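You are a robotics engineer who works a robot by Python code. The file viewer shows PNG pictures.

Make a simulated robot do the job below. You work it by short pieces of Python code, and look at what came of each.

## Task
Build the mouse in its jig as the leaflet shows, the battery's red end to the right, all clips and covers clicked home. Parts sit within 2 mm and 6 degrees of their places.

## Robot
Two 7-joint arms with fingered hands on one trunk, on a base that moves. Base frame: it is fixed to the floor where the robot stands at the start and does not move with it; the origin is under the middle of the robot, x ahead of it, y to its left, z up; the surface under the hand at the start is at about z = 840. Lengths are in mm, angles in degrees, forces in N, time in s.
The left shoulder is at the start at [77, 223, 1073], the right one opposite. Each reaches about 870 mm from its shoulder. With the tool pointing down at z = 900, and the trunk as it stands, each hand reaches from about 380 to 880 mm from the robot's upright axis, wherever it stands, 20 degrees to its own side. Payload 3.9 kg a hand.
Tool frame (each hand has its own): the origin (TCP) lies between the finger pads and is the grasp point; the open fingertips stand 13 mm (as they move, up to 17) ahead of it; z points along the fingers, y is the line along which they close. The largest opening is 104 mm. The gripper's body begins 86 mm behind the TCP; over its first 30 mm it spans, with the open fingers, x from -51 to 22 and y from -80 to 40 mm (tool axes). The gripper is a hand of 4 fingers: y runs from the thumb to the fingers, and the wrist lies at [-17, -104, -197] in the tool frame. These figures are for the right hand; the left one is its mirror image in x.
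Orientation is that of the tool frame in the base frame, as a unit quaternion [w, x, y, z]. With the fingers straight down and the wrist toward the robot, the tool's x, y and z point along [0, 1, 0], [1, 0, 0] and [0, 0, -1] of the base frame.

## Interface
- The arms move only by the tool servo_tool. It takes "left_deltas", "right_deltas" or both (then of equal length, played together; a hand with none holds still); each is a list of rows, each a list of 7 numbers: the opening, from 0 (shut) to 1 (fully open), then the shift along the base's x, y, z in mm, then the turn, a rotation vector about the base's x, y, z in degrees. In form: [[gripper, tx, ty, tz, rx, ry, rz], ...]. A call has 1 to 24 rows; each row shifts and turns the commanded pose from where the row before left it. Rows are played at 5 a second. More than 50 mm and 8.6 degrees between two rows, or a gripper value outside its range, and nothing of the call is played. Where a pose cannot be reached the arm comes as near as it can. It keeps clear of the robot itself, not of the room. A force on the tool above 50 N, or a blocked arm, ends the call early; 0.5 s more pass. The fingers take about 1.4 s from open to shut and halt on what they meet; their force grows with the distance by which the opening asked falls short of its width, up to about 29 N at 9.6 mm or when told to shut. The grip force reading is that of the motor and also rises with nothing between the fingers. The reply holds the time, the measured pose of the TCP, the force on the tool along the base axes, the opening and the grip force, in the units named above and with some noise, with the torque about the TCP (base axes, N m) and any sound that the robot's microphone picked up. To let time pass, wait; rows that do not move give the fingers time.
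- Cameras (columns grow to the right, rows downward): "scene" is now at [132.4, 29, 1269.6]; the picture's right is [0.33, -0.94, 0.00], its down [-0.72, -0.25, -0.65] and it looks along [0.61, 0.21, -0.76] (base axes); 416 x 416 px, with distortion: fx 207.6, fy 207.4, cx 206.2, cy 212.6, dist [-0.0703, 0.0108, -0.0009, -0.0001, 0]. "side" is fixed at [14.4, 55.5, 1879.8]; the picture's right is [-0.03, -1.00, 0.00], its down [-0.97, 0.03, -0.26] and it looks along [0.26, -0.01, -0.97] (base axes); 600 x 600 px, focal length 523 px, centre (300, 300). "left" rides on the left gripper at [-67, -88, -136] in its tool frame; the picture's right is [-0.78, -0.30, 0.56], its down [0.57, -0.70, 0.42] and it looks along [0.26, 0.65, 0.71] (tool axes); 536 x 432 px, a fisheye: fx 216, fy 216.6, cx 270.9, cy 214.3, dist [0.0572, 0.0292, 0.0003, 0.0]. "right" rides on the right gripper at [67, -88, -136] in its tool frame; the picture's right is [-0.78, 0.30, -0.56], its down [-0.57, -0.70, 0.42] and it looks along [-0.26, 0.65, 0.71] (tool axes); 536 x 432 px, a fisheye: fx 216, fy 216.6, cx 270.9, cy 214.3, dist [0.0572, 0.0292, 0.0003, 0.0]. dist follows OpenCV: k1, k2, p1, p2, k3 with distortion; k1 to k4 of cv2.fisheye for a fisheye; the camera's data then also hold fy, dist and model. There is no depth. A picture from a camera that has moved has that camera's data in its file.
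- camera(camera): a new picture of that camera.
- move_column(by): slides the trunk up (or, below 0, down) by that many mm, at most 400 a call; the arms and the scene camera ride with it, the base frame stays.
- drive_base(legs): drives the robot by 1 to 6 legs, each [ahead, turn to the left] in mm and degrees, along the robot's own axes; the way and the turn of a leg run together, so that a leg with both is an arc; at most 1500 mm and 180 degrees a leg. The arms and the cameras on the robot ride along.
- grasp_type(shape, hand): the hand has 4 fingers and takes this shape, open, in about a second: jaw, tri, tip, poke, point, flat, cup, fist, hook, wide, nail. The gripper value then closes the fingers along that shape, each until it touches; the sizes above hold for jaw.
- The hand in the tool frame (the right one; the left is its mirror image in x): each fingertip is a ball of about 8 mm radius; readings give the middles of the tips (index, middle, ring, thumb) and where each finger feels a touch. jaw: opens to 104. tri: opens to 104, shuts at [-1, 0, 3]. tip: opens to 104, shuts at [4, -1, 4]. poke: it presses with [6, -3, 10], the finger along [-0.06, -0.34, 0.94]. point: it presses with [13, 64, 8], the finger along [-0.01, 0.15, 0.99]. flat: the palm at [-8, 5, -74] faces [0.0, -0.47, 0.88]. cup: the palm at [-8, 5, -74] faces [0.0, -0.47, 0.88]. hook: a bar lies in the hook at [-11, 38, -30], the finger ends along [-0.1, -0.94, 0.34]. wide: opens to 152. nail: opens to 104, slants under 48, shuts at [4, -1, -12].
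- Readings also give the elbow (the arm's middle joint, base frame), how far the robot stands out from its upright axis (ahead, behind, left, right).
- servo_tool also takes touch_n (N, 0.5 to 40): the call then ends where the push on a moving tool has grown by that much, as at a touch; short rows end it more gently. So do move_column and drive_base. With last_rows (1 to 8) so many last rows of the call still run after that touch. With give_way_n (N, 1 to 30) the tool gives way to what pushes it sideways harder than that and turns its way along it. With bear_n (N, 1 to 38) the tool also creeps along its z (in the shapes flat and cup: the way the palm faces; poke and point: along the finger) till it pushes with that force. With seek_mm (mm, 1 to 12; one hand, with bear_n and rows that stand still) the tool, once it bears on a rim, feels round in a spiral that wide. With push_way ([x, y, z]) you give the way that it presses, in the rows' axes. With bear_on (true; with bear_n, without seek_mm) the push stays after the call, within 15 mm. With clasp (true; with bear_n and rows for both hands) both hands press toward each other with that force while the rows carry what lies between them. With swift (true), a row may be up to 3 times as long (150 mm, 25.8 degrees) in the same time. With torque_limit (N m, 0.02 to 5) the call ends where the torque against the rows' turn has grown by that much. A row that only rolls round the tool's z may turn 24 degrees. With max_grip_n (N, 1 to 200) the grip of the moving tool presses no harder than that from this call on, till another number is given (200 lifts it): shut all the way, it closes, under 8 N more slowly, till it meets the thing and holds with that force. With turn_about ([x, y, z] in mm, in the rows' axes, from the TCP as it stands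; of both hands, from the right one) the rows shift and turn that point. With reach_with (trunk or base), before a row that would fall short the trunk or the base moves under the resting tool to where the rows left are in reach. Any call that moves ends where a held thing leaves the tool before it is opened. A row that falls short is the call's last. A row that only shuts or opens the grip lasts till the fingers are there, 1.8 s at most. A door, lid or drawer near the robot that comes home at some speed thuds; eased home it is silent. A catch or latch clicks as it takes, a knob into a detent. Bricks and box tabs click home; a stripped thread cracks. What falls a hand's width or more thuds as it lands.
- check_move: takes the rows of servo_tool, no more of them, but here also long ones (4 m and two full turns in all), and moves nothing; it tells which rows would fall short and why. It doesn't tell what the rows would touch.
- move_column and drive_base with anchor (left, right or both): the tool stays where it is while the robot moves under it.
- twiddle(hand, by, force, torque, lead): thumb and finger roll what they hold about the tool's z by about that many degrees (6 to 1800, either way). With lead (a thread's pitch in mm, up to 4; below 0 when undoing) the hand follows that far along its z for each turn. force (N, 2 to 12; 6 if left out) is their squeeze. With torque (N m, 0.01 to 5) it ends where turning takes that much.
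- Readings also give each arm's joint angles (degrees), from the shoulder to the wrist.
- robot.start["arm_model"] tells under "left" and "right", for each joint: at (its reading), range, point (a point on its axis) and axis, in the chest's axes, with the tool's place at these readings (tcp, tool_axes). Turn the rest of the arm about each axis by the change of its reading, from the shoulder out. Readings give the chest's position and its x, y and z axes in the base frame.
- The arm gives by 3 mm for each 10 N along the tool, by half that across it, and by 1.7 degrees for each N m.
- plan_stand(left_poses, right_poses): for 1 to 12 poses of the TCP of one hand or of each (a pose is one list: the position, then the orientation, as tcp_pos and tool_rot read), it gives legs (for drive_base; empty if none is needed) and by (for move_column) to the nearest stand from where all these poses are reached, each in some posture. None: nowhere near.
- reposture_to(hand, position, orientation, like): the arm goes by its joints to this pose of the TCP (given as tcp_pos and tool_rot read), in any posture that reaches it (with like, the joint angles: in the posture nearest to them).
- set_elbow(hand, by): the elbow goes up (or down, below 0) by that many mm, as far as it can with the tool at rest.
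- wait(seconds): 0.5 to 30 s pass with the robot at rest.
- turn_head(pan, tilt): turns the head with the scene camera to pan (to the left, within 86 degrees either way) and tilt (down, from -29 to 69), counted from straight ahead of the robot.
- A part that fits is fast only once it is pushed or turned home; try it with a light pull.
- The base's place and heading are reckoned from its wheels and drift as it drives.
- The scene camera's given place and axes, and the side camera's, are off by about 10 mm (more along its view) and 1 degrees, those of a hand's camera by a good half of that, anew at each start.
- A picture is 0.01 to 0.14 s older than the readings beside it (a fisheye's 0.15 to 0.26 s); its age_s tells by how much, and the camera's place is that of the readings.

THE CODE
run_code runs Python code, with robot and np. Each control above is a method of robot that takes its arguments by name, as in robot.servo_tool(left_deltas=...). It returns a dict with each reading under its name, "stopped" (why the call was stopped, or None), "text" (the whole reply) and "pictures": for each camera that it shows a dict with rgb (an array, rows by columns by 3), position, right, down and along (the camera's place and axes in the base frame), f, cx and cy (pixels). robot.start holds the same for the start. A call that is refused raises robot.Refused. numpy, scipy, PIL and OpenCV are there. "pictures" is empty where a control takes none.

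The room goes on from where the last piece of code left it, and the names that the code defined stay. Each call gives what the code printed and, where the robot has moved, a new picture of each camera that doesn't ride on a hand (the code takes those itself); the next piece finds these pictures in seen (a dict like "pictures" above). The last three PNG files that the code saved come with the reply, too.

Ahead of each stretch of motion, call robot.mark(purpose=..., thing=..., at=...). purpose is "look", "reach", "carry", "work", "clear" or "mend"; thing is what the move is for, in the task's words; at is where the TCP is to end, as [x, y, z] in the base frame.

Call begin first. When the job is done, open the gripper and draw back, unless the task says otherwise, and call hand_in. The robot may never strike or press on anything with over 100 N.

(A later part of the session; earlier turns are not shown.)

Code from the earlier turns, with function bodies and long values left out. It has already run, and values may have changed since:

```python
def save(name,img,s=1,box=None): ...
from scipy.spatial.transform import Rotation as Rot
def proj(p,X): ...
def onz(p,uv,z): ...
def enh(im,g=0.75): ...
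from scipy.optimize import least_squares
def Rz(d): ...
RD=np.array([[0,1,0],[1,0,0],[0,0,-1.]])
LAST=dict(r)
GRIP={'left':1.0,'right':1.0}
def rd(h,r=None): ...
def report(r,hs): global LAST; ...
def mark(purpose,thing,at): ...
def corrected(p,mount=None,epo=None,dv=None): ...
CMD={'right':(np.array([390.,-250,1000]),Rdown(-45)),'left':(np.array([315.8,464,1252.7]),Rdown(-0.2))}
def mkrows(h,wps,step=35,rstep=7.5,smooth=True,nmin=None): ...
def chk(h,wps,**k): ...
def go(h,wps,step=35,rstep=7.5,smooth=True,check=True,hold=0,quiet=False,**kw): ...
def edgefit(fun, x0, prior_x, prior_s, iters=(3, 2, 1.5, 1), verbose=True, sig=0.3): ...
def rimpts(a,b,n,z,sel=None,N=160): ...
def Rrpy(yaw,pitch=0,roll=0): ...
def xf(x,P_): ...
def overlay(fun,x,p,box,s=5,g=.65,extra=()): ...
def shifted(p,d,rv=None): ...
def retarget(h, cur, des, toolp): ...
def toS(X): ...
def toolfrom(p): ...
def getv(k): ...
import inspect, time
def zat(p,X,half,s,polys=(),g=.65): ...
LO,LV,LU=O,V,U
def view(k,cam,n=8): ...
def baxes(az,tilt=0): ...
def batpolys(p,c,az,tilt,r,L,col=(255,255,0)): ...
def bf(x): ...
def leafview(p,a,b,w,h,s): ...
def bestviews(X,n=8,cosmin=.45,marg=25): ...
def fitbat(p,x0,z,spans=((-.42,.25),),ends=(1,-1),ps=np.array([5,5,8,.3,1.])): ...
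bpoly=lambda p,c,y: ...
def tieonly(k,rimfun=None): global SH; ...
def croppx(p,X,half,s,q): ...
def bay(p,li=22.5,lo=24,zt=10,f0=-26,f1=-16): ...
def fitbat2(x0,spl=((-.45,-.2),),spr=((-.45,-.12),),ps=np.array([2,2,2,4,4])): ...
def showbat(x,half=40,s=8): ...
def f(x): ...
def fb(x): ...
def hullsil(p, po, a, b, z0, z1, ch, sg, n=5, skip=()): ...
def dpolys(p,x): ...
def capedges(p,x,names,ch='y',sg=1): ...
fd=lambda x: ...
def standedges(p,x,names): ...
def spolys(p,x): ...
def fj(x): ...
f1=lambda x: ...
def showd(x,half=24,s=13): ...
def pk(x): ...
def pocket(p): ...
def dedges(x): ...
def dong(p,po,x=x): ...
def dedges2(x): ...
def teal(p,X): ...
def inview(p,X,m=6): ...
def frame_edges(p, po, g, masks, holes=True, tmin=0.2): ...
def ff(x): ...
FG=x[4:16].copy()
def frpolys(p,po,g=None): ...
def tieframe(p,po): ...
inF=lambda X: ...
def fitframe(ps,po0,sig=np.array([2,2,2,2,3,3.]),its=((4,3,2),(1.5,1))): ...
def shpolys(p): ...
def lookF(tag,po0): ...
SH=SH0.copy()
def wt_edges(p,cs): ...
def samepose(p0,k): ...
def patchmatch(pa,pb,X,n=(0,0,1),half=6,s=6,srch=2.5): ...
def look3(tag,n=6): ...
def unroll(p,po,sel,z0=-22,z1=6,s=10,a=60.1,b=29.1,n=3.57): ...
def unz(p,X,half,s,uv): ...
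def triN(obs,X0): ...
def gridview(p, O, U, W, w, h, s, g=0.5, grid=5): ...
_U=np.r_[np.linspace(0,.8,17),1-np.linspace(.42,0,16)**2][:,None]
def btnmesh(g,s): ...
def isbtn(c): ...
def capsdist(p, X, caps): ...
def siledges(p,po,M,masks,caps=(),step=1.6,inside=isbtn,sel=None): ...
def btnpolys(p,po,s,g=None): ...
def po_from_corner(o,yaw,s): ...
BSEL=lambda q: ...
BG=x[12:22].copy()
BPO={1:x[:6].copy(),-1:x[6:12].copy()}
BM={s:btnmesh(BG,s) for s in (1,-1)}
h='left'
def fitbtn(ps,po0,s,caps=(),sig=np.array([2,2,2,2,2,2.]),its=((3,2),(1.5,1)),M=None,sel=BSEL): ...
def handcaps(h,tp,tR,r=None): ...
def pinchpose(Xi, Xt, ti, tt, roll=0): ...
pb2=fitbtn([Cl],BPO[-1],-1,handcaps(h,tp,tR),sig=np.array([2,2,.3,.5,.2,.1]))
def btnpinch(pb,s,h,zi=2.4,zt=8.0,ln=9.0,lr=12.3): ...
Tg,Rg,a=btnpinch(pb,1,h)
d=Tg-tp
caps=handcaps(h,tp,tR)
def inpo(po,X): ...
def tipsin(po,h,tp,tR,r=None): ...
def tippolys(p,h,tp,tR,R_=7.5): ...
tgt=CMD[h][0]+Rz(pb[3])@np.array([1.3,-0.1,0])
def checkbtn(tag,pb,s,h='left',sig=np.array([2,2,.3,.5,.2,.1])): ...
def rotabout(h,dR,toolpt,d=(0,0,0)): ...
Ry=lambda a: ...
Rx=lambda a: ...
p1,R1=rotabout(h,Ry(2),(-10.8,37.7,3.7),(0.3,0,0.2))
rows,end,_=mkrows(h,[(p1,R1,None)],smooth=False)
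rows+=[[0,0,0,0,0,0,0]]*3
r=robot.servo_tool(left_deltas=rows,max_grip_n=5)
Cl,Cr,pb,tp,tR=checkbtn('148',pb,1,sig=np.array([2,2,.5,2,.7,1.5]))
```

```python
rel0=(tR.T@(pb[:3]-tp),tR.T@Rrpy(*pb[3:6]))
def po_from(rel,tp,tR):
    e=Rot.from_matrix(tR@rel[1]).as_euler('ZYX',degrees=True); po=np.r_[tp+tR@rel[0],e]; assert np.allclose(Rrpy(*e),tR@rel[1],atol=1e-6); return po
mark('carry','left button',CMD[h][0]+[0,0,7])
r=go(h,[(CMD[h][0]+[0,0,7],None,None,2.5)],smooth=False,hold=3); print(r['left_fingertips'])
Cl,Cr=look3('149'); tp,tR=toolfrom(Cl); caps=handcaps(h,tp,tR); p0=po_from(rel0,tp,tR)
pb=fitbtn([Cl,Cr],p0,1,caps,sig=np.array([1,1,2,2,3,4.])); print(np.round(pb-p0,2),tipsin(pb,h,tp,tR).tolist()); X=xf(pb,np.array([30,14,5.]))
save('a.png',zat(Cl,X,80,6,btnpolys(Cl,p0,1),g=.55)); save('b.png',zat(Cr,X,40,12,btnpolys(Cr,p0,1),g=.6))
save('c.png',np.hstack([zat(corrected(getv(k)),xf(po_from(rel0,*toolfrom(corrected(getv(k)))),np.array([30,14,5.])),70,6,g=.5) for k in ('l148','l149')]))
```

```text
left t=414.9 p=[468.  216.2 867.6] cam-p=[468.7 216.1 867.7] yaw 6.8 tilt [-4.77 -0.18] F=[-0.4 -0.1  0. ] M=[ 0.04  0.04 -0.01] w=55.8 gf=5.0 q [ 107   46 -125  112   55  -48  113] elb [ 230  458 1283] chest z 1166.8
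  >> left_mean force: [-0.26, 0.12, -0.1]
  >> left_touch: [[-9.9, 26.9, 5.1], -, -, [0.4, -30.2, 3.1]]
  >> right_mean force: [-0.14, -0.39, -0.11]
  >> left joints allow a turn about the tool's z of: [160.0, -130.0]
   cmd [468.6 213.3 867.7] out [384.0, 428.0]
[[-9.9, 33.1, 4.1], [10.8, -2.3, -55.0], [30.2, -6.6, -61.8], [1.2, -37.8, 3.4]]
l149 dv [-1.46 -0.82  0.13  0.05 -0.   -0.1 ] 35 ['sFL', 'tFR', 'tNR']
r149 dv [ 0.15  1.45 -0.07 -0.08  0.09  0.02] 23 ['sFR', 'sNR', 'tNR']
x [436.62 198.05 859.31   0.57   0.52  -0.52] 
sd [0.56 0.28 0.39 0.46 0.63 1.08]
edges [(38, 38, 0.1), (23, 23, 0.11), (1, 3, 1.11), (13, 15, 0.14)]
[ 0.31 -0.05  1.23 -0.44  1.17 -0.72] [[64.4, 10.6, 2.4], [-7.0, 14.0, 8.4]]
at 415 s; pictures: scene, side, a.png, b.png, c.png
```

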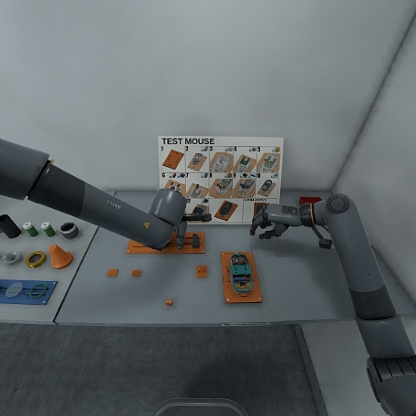

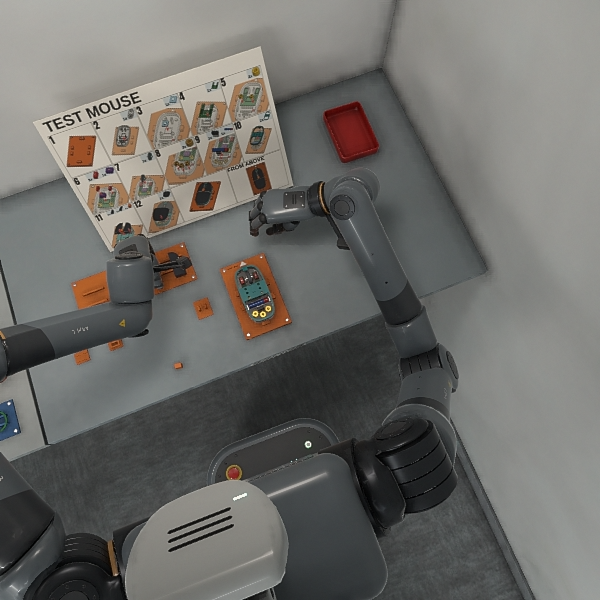

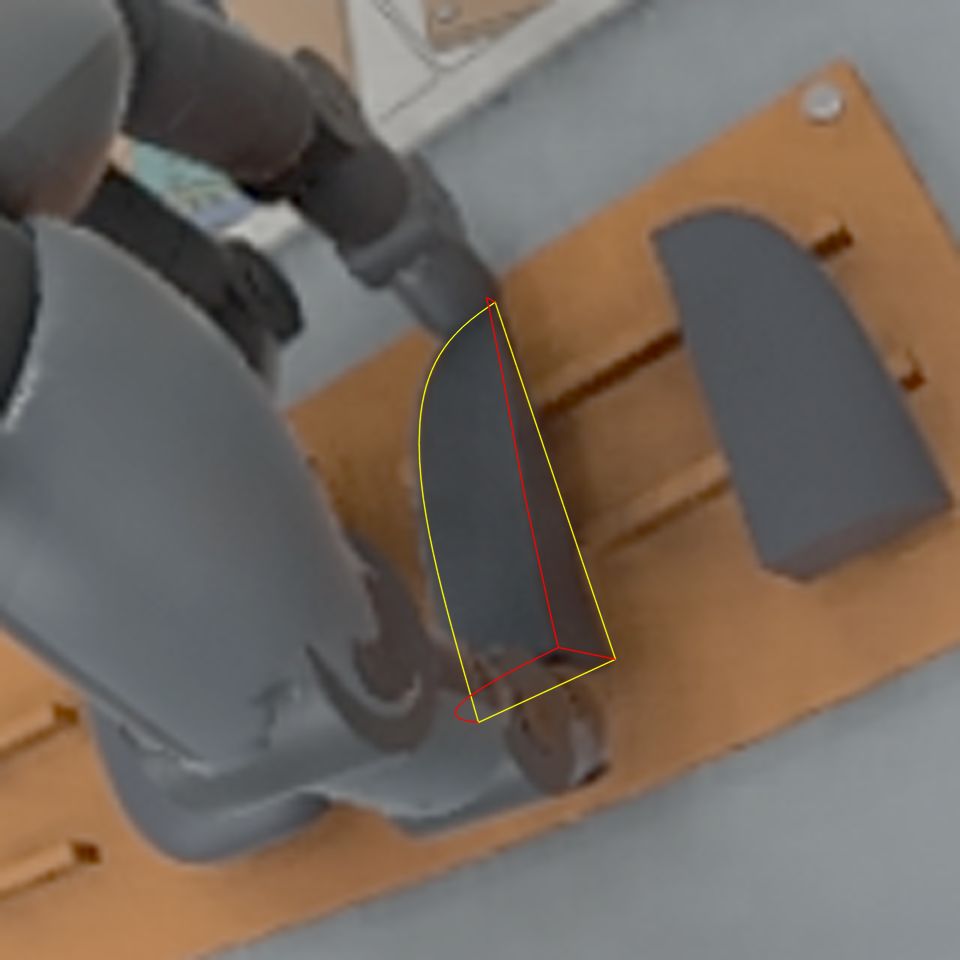

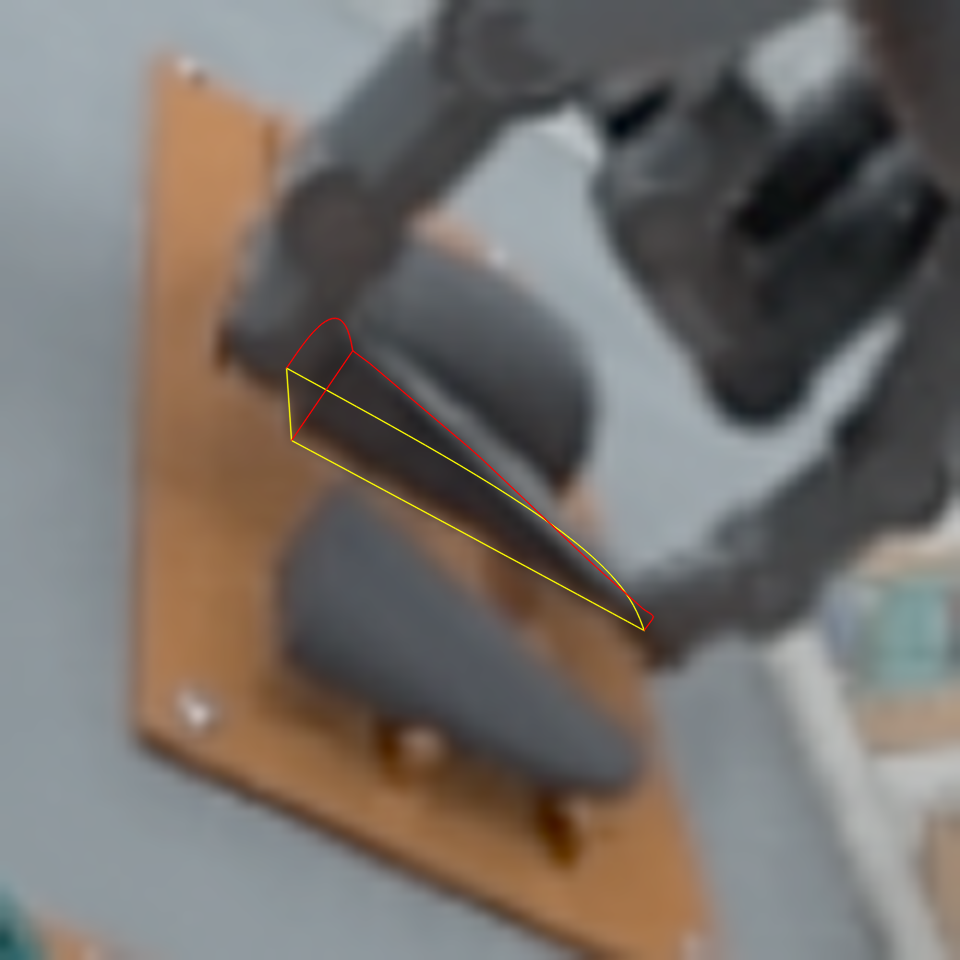

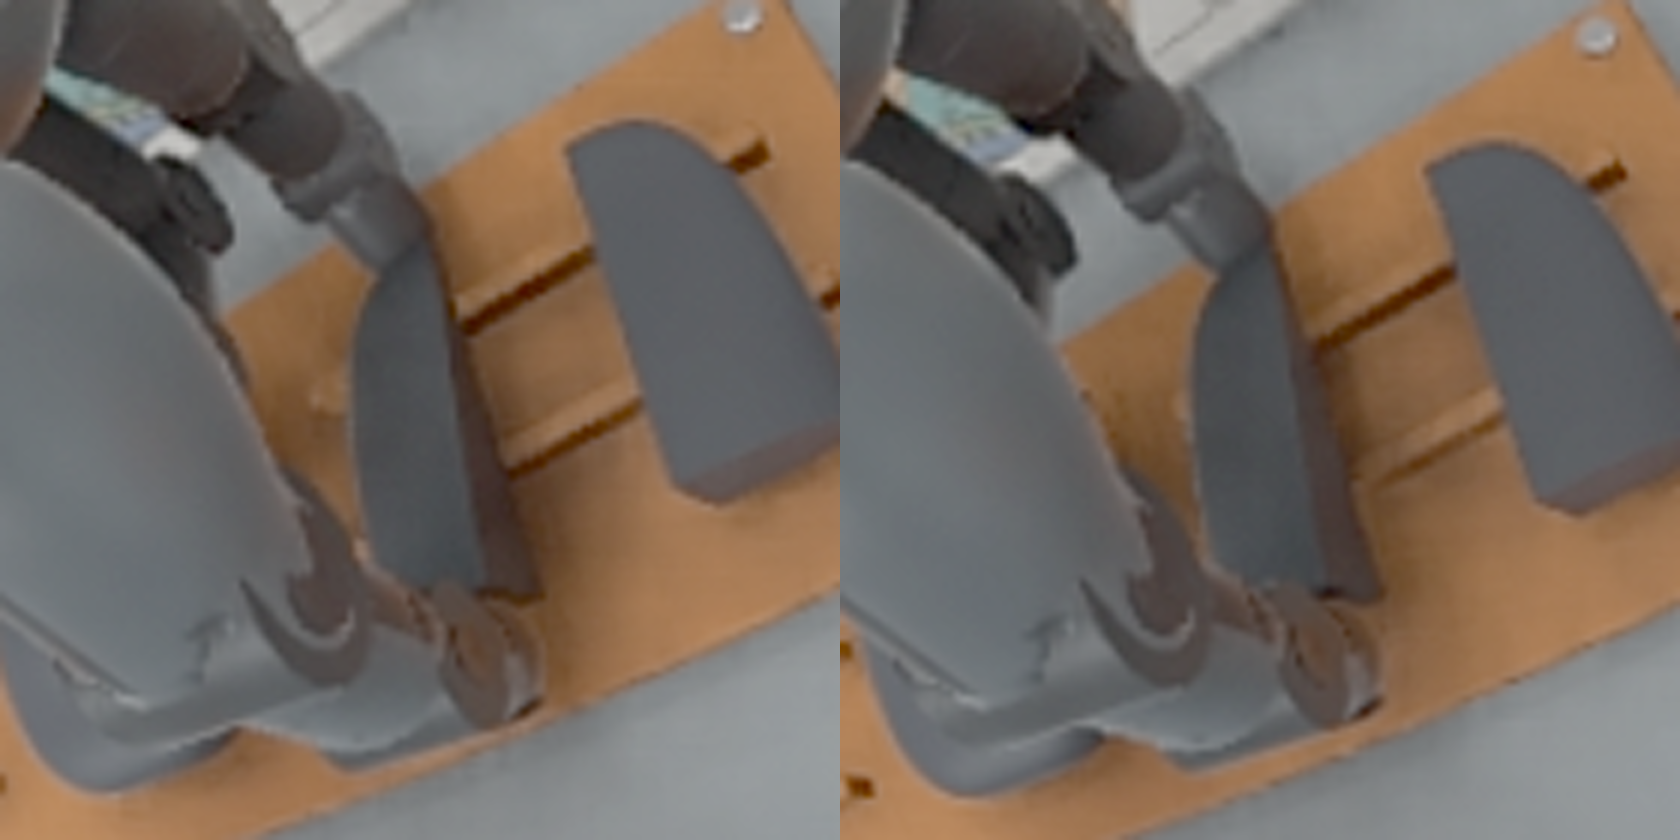

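```python
FPO=fitframe([Cr],np.r_[xf(SH,np.array([0,0,17.5])),1.5,0,0],sig=np.array([2,2,1.5,2,.1,.1])); print(FPO,toS(FPO[:3]))
avg=dict(Cr); avg['rgb']=np.mean([getv('r%d'%i)['rgb'].astype(float) for i in range(145,150)],0).astype(np.uint8); CRF=avg
save('a.png',zat(avg,FPO[:3],85,7,g=.6)); 
Rf=Rrpy(*FPO[3:6])
save('b.png',gridview(avg,xf(FPO,np.array([-15,-30,0.])),Rf[:,0],Rf[:,1],90,70,14,g=.6))
Xl=LO+115*LU+35*LV; print(bestviews(Xl,8,marg=30))
ims=[enh(leafview(corrected(getv(k)),150,38,80,80,10),.6) for _,k,_ in bestviews(LO+150*LU+35*LV,2,marg=30)]
save('c.png',np.hstack(ims))
```

```text
x [344.62  36.65 867.22   1.48   0.04  -0.  ] 
sd [0.08 0.21 0.18 0.17 0.09 0.09]
edges [(26, 26, 0.11), (55, 55, 0.18), (44, 44, 0.38), (8, 8, 0.15), (8, 8, 0.12), (8, 8, 0.13), (8, 8, 0.21), (8, 8, 0.36), (8, 8, 0.11)]
[344.62290853  36.65029737 867.21861886   1.47854027   0.04021497  -0.00355438] [ 0.11  0.4  18.11]
[(212, 'r34', [427, -115, 990]), (239, 'r81', [390, -111, 993]), (275, 'l148', [388, 132, 1010]), (276, 'r102', [348, -120, 992]), (299, 'l145', [375, 134, 1036]), (303, 'r57', [318, 96, 988]), (306, 'r84', [286, -55, 968]), (317, 'r144', [282, -43, 994])]
at 415 s; pictures: a.png, b.png, c.png
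```

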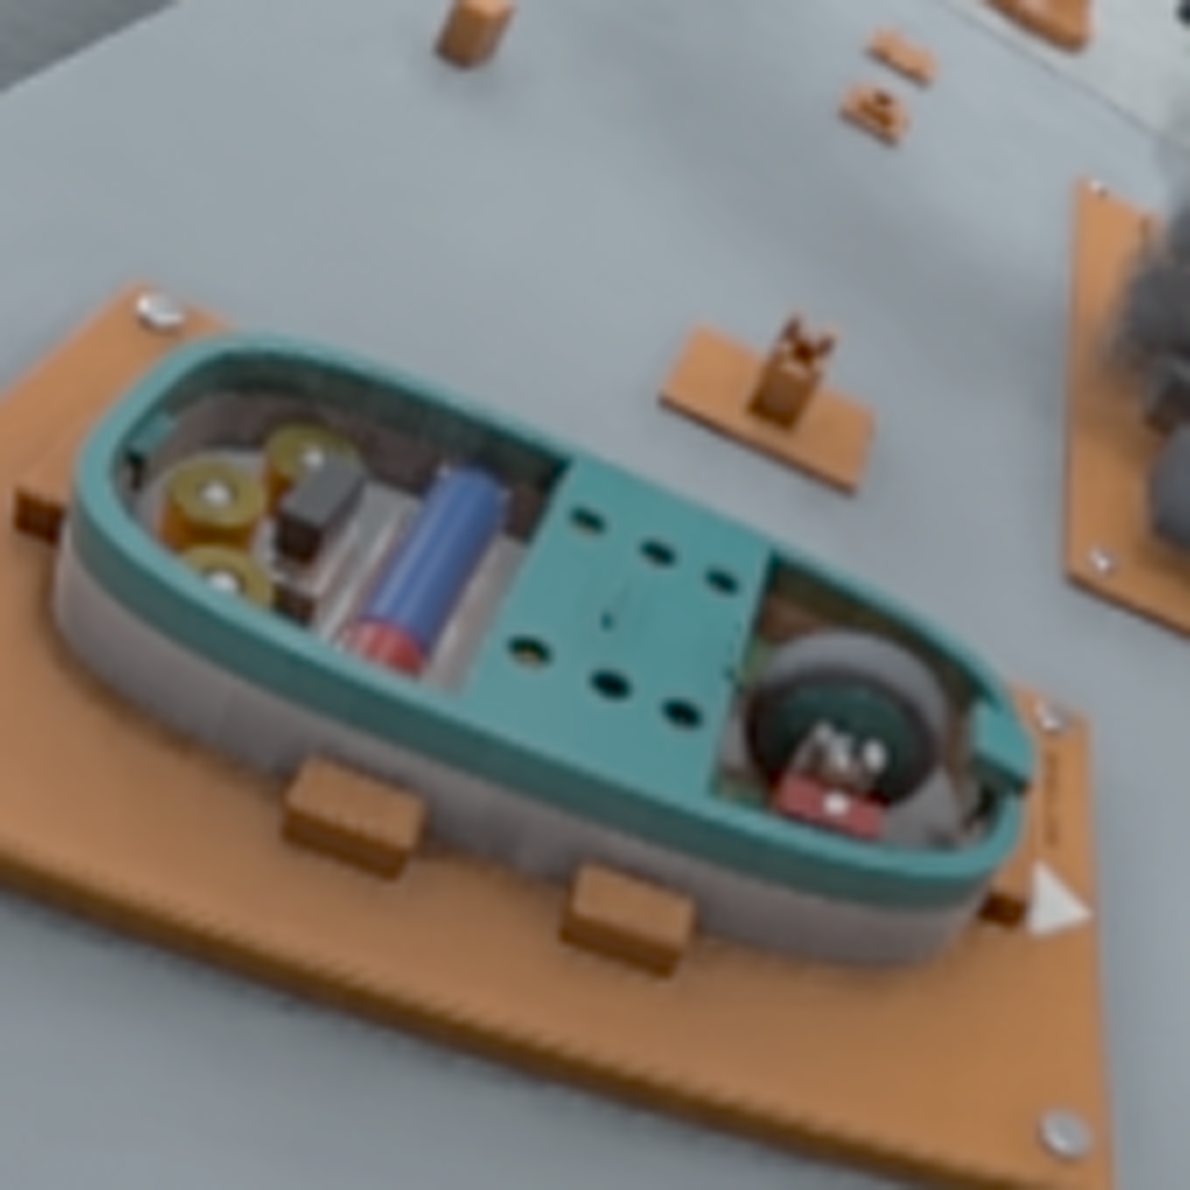

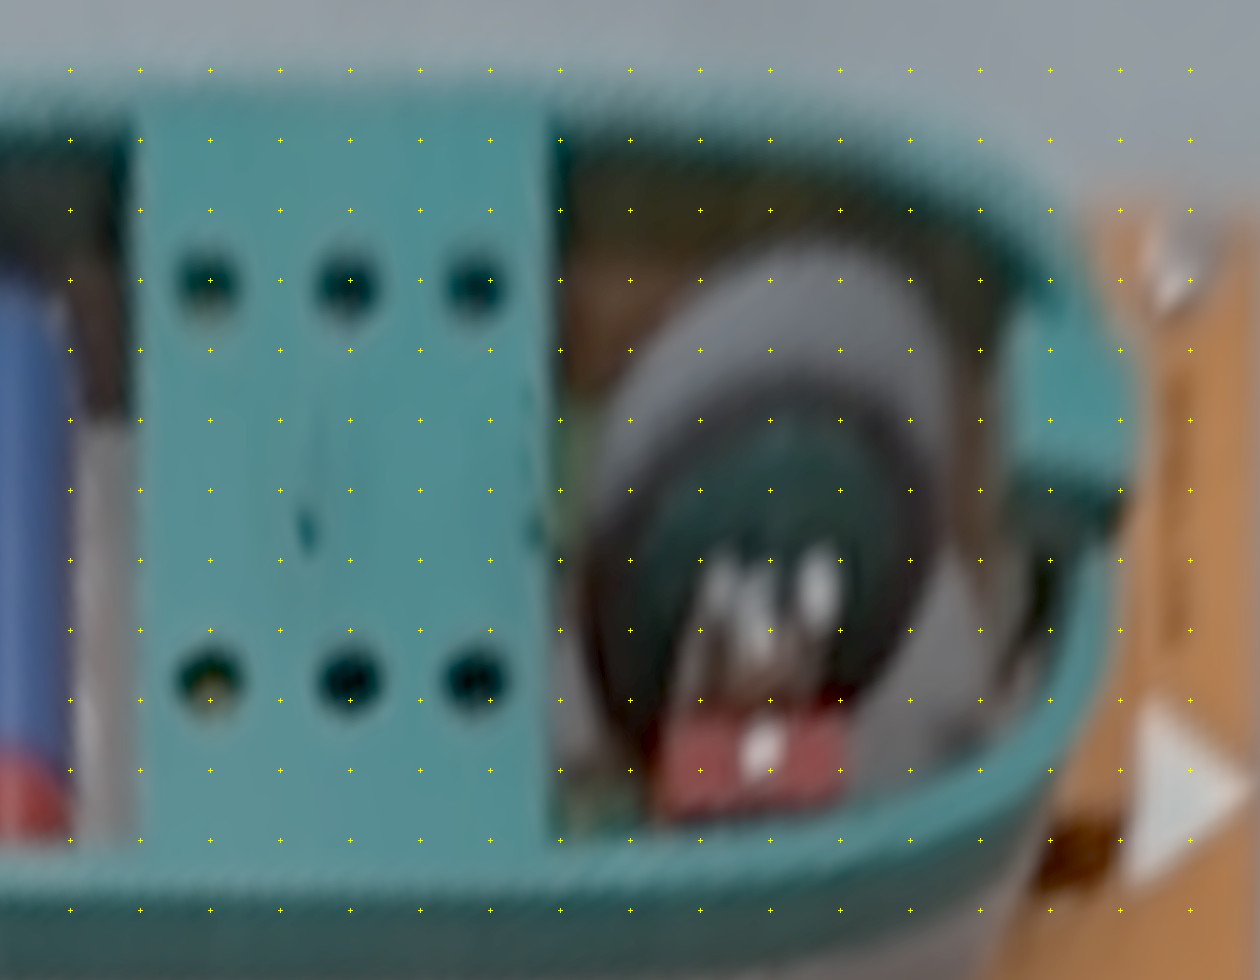

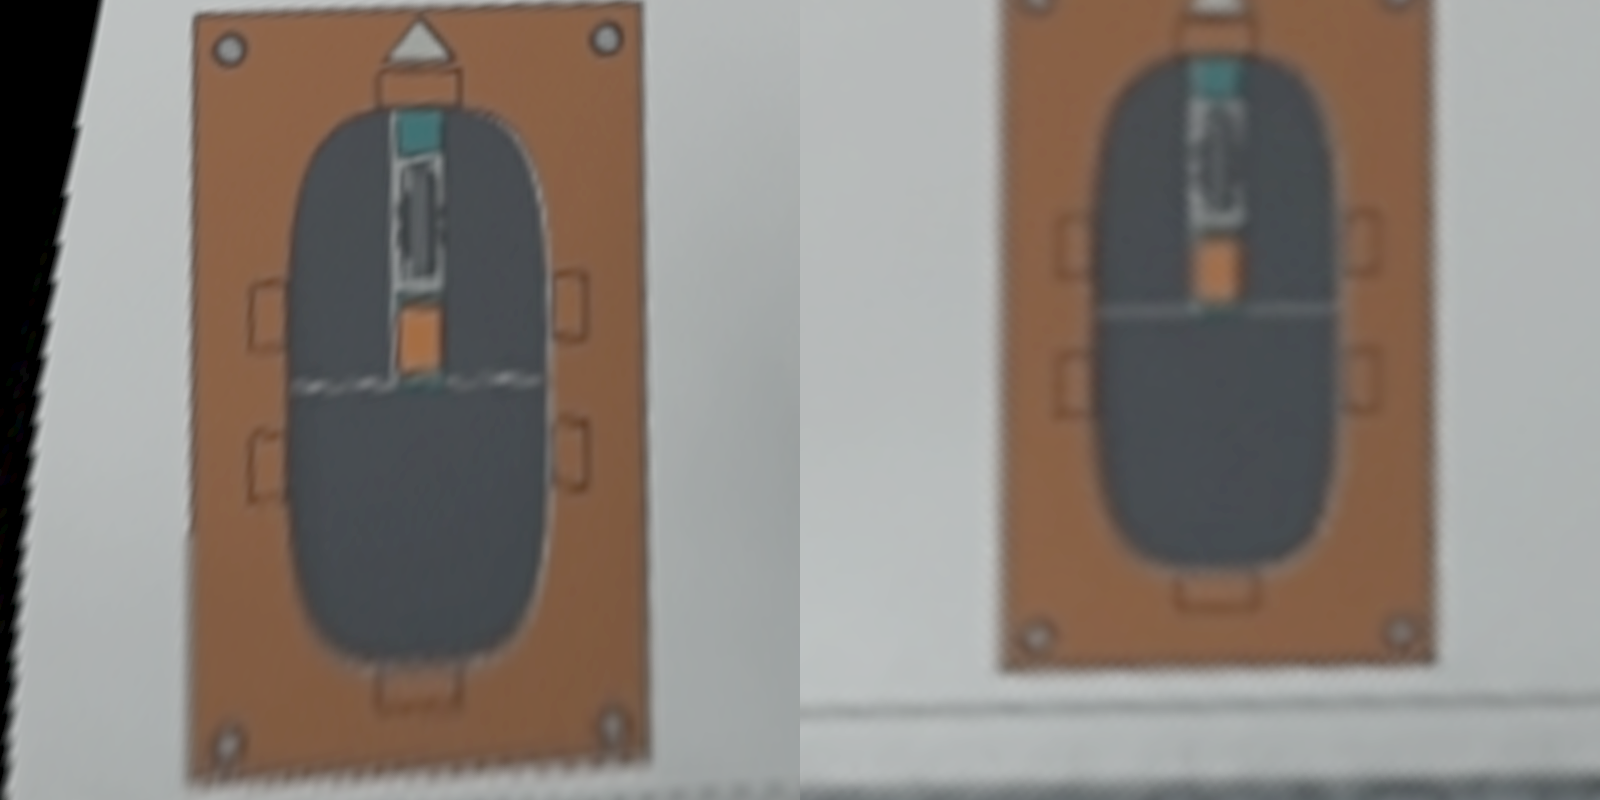

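```python
h='left'
FG[8:11]=[14,5,-5]
FPO=fitframe([CRF],FPO,sig=np.array([2,2,1.5,2,.05,.05])); FPO[4:]=0; print(FPO)
def fromF(f,l,z,yaw=0,pitch=0,roll=0): return np.r_[xf(FPO,np.array([f,l,z],float)),FPO[3]+yaw,pitch,roll]
def inF(po): return np.round(np.r_[inpo(FPO,po[:3]),po[3]-FPO[3],po[4:]],2)
Cl,Cr=[corrected(getv(k)) for k in ('l149','r149')]; tp,tR=toolfrom(Cl)
rel0=(tR.T@(pb[:3]-tp),tR.T@Rrpy(*pb[3:6]))
des=fromF(0,1.5,8,0,-2,0)
cur=pb.copy(); cur[5]*=.5
p1,R1=retarget(h,cur,des,tp); print(p1,CMD[h][0]-tp)
c=CMD[h][0].copy(); d=p1-c; d[2]=0; n=d/np.linalg.norm(d)
wps=[(c+[0,0,20],None,None,10),(np.r_[(c+n*40)[:2],895],None,None,22),(np.r_[(p1-n*28)[:2],897],R1,None,28),(p1-n*5+[0,0,8],R1,None,14),(p1,R1,None,5)]
if chk(h,wps):
    mark('carry','left button',p1); r=go(h,wps,hold=3); print(r['left_fingertips'])
    Cl,Cr=look3('150'); tp,tR=toolfrom(Cl); p0=po_from(rel0,tp,tR); print(inF(p0))
    save('a.png',zat(Cl,xf(FPO,np.array([15,0,5.])),100,5,btnpolys(Cl,p0,1)+frpolys(Cl,FPO),g=.55)); save('b.png',zat(Cr,xf(FPO,np.array([15,0,5.])),72,7,btnpolys(Cr,p0,1)+frpolys(Cr,FPO),g=.6))
```

```text
x [344.56  36.8  867.07   1.19   0.05  -0.  ] 
sd [0.08 0.2  0.17 0.15 0.05 0.05]
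edges [(26, 26, 0.04), (55, 55, 0.18), (44, 44, 0.31), (8, 8, 0.19), (8, 8, 0.12), (8, 8, 0.12), (8, 8, 0.3), (8, 8, 0.44), (8, 8, 0.09)]
[344.56384308  36.79513245 867.07166355   1.19076072   0.           0.        ]
[375.93422481  53.7795522  884.93035602] [ 1.21158854 -2.03358168 -0.18249469]
14 rows: every row is in reach
left t=418.4 p=[374.4  55.6 883.6] cam-p=[374.5  55.6 883.5] yaw 7.2 tilt [-2.48 -0.06] F=[-0.1  0.1  0.7] M=[-0.03  0.01  0.01] w=55.4 gf=4.8 q [ 111   25 -114  113   63  -64  129] elb [ 247  348 1288] chest z 1167.2
  >> left_mean force: [0.29, -0.07, 0.13]
  >> left_touch: [[-9.9, 26.4, 5.2], -, -, [-0.3, -31.6, 1.9]]
  >> right_mean force: [-0.21, -0.29, 0.36]
  >> left joints allow a turn about the tool's z of: [210.0, -80.0]
   cmd [375.9  53.8 884.9] out [285.0, 428.0]
[[-9.9, 33.1, 4.1], [10.8, -2.3, -55.0], [30.2, -6.6, -61.8], [0.0, -38.2, 3.7]]
l150 dv [-0.17  0.62  0.76 -0.02  0.01 -0.07] 52 ['sFR', 'sNL', 'sNR']
r150 dv [ 0.06  1.47 -0.07 -0.08  0.08  0.02] 23 ['sFR', 'sNR', 'tNR']
[-0.38  1.85  7.32 -0.15 -1.75 -0.48]
at 418 s; pictures: scene, side, a.png, b.png
```

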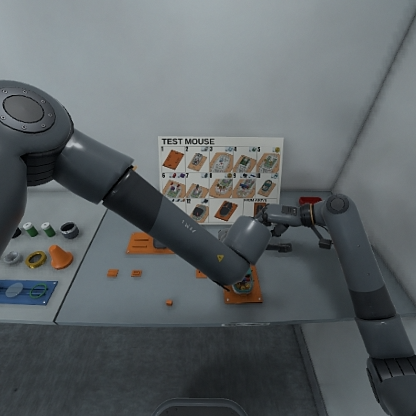

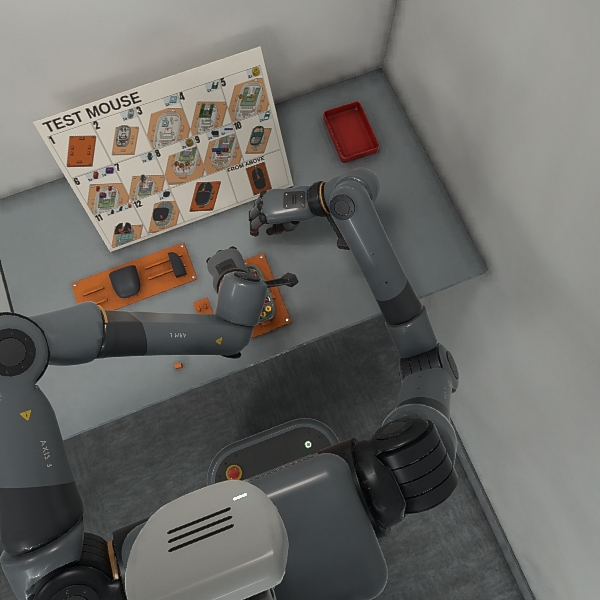

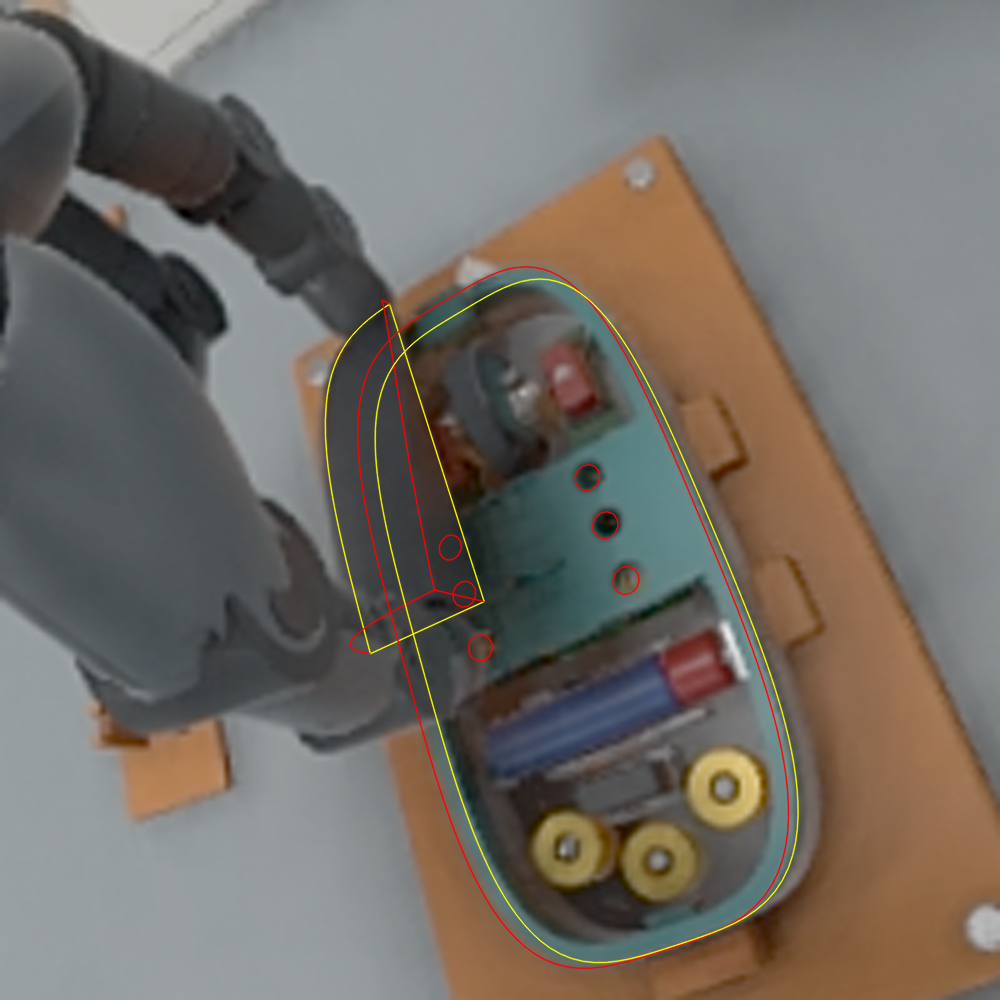

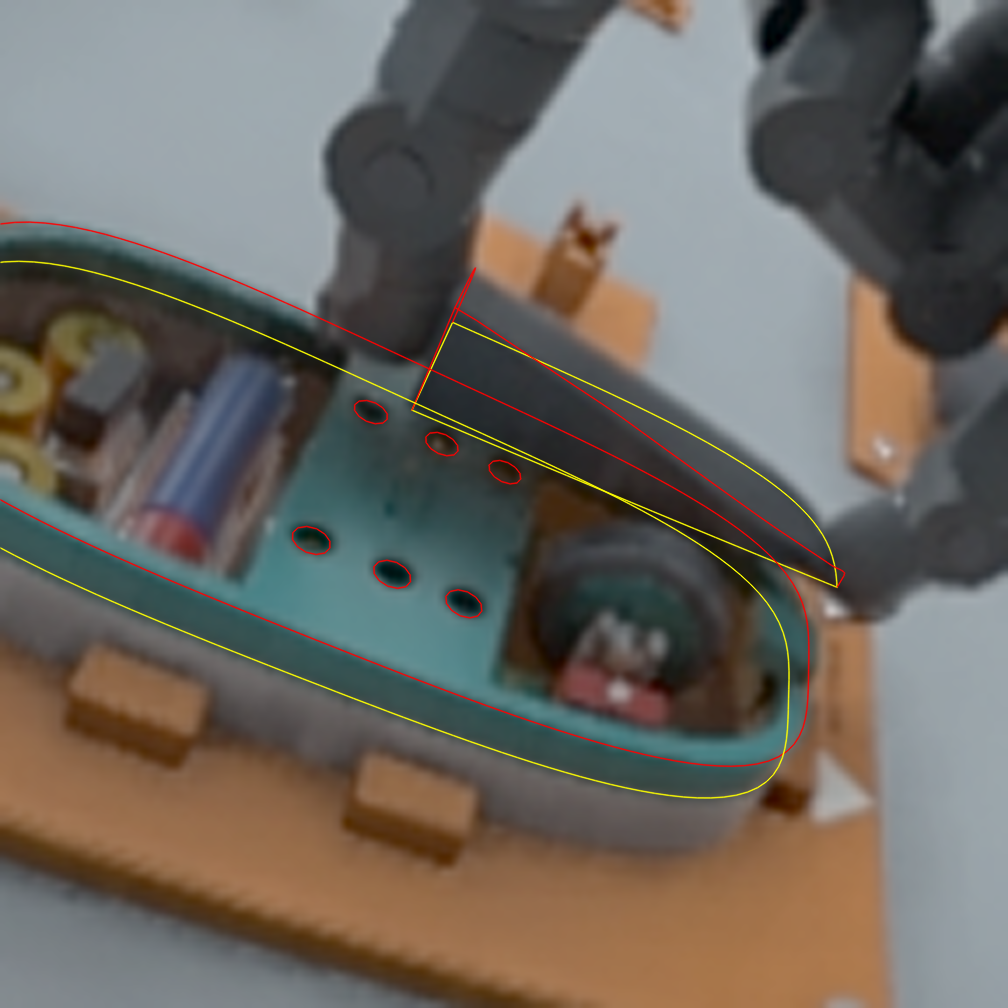

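```python
def framefree(p,po,masks,caps,occl):
    # frame edges without those hidden by fingers or parts
    if 'A' not in masks:
        frame_edges(p,po,FG,masks,tmin=.17)
        A=xf(po,rimpts(FG[0],FG[1],FG[2],0)[0]); ok=(capsdist(p,A,caps)>1)&occl(rimpts(FG[0],FG[1],FG[2],0)[0])
        for k in 'AUB': masks[k]&=ok
        masks['H']=[(s_,j) for s_,j in masks['H'] if occl(np.array([[FG[8+j],s_*FG[7],0]]))[0]]
    return frame_edges(p,po,FG,masks)
def tieF(ps,caps=(),occl=lambda q:np.ones(len(q),bool),verbose=True):
    global FPO
    n=len(ps); x=np.r_[np.zeros(6*n),FPO[3]]; x0=x.copy()
    for rep in range(2):
        masks=[{} for p in ps]
        def fun(x):
            out=[]; fp=np.r_[FPO[:3],x[-1],0,0]
            for i,p in enumerate(ps): out+=framefree(shifted(p,x[6*i:6*i+3],x[6*i+3:6*i+6]),fp,masks[i],caps,occl)
            return out
        x=edgefit(fun,x,x0,np.r_[np.tile([.9]*3+[.04]*3,n),.6],iters=(2.5,1.5) if rep==0 else (1.2,1),verbose=False)
    m=x[:-1].reshape(-1,6)[:,:2].mean(0); FPO=np.r_[FPO[:2]-m,FPO[2],x[-1],0,0]
    if verbose: print('tie',np.round(x[:-1].reshape(-1,6)[:,:3],2).tolist(),[len(e[1]) for e in fun(x)],'FPO',np.round(FPO[:4],2))
    return [shifted(p,x[6*i:6*i+3]-[*m,0],x[6*i+3:6*i+6]) for i,p in enumerate(ps)]
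def btn_extra(p,po,s,masks,caps):
    # the crease between inner face and top, and the rear face's upright edge
    out=[]; cam=inpo(po,p['position'])
    if (cam[1]-s*BG[1])*s<-15:
        top=BM[s][:_U.size*19].reshape(-1,19,3)[:,-1]; f=np.arange(3,24,1.5); q=np.c_[f,np.full(len(f),s*BG[1]),np.interp(f,top[:,0],top[:,2])]
        if 'cr' not in masks: masks['cr']=capsdist(p,xf(po,q),caps)>0
        q=q[masks['cr']]
        if len(q)>2: out.append((p,xf(po,q),xf(po,q+[0,s*.7,.7]),xf(po,q+[1,0,-.2]),'y',1))
    return out
def fitbtn(ps,po0,s,caps=(),sig=np.array([2,2,2,2,2,2.]),its=((3,2),(1.5,1)),M=None,sel=BSEL,extra=True):
    global BFUN
    po=po0.copy(); M=BM[s] if M is None else M
    for it in its:
        ms=[{} for p in ps]; BFUN=lambda x:sum([siledges(p,x,M,m,caps,sel=sel)+(btn_extra(p,x,s,m,caps) if extra else []) for p,m in zip(ps,ms)],[])
        po=edgefit(BFUN,po,po0,sig,iters=it,verbose=it[-1]==1)
    return po
def zdots(p,X,half,s,fun,x,polys=(),g=.5):
    c_=np.round(proj(p,np.asarray(X,float))).astype(int); c_=np.clip(c_,half,[535-half,431-half]); return overlay(fun,x,p,np.array([c_[0]-half,c_[1]-half,c_[0]+half,c_[1]+half]),s,g,polys)
tp,tR=toolfrom(Cl); caps=handcaps(h,tp,tR)
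notL=lambda q:~((q[:,0]>-2)&(q[:,1]>0))
Cl,Cr=tieF([corrected(getv(k)) for k in ('l150','r150')],caps,notL); tp,tR=toolfrom(Cl); caps=handcaps(h,tp,tR)
p0=po_from(rel0,tp,tR); print(inF(p0))
pb=fitbtn([Cl,Cr],p0,1,caps,sig=np.array([1.5,1,1,1.5,1.5,2])); print(inF(pb),tipsin(pb,h,tp,tR).tolist())
X=xf(pb,np.array([30,12,4.]))
save('a.png',zdots(Cl,X,55,10,BFUN,pb)); save('b.png',zdots(Cr,X,45,12,BFUN,pb)); save('c.png',zat(Cr,X,45,12,g=.45))
```

```text
tie [[-0.16, 0.32, 0.24], [-0.05, 0.2, -0.2]] [39, 15, 42, 8, 8, 8, 21, 58, 45, 8, 8, 8, 8] FPO [344.67  36.53 867.07   1.56]
[-0.53  2.19  7.57 -0.52 -1.75 -0.47]
x [344.83  38.74 873.72   0.72  -1.98   0.07] 
sd [0.57 0.48 0.29 0.89 0.57 0.46]
edges [(9, 9, 0.14), (13, 13, 0.12), (2, 14, 0.43), (15, 15, 0.09), (13, 16, 0.16), (8, 8, 0.67), (12, 12, 0.09)]
[ 0.21  2.2   6.65 -0.84 -1.98  0.07] [[63.7, 10.9, 3.0], [-8.0, 12.8, 9.0]]
at 418 s; pictures: a.png, b.png, c.png
```

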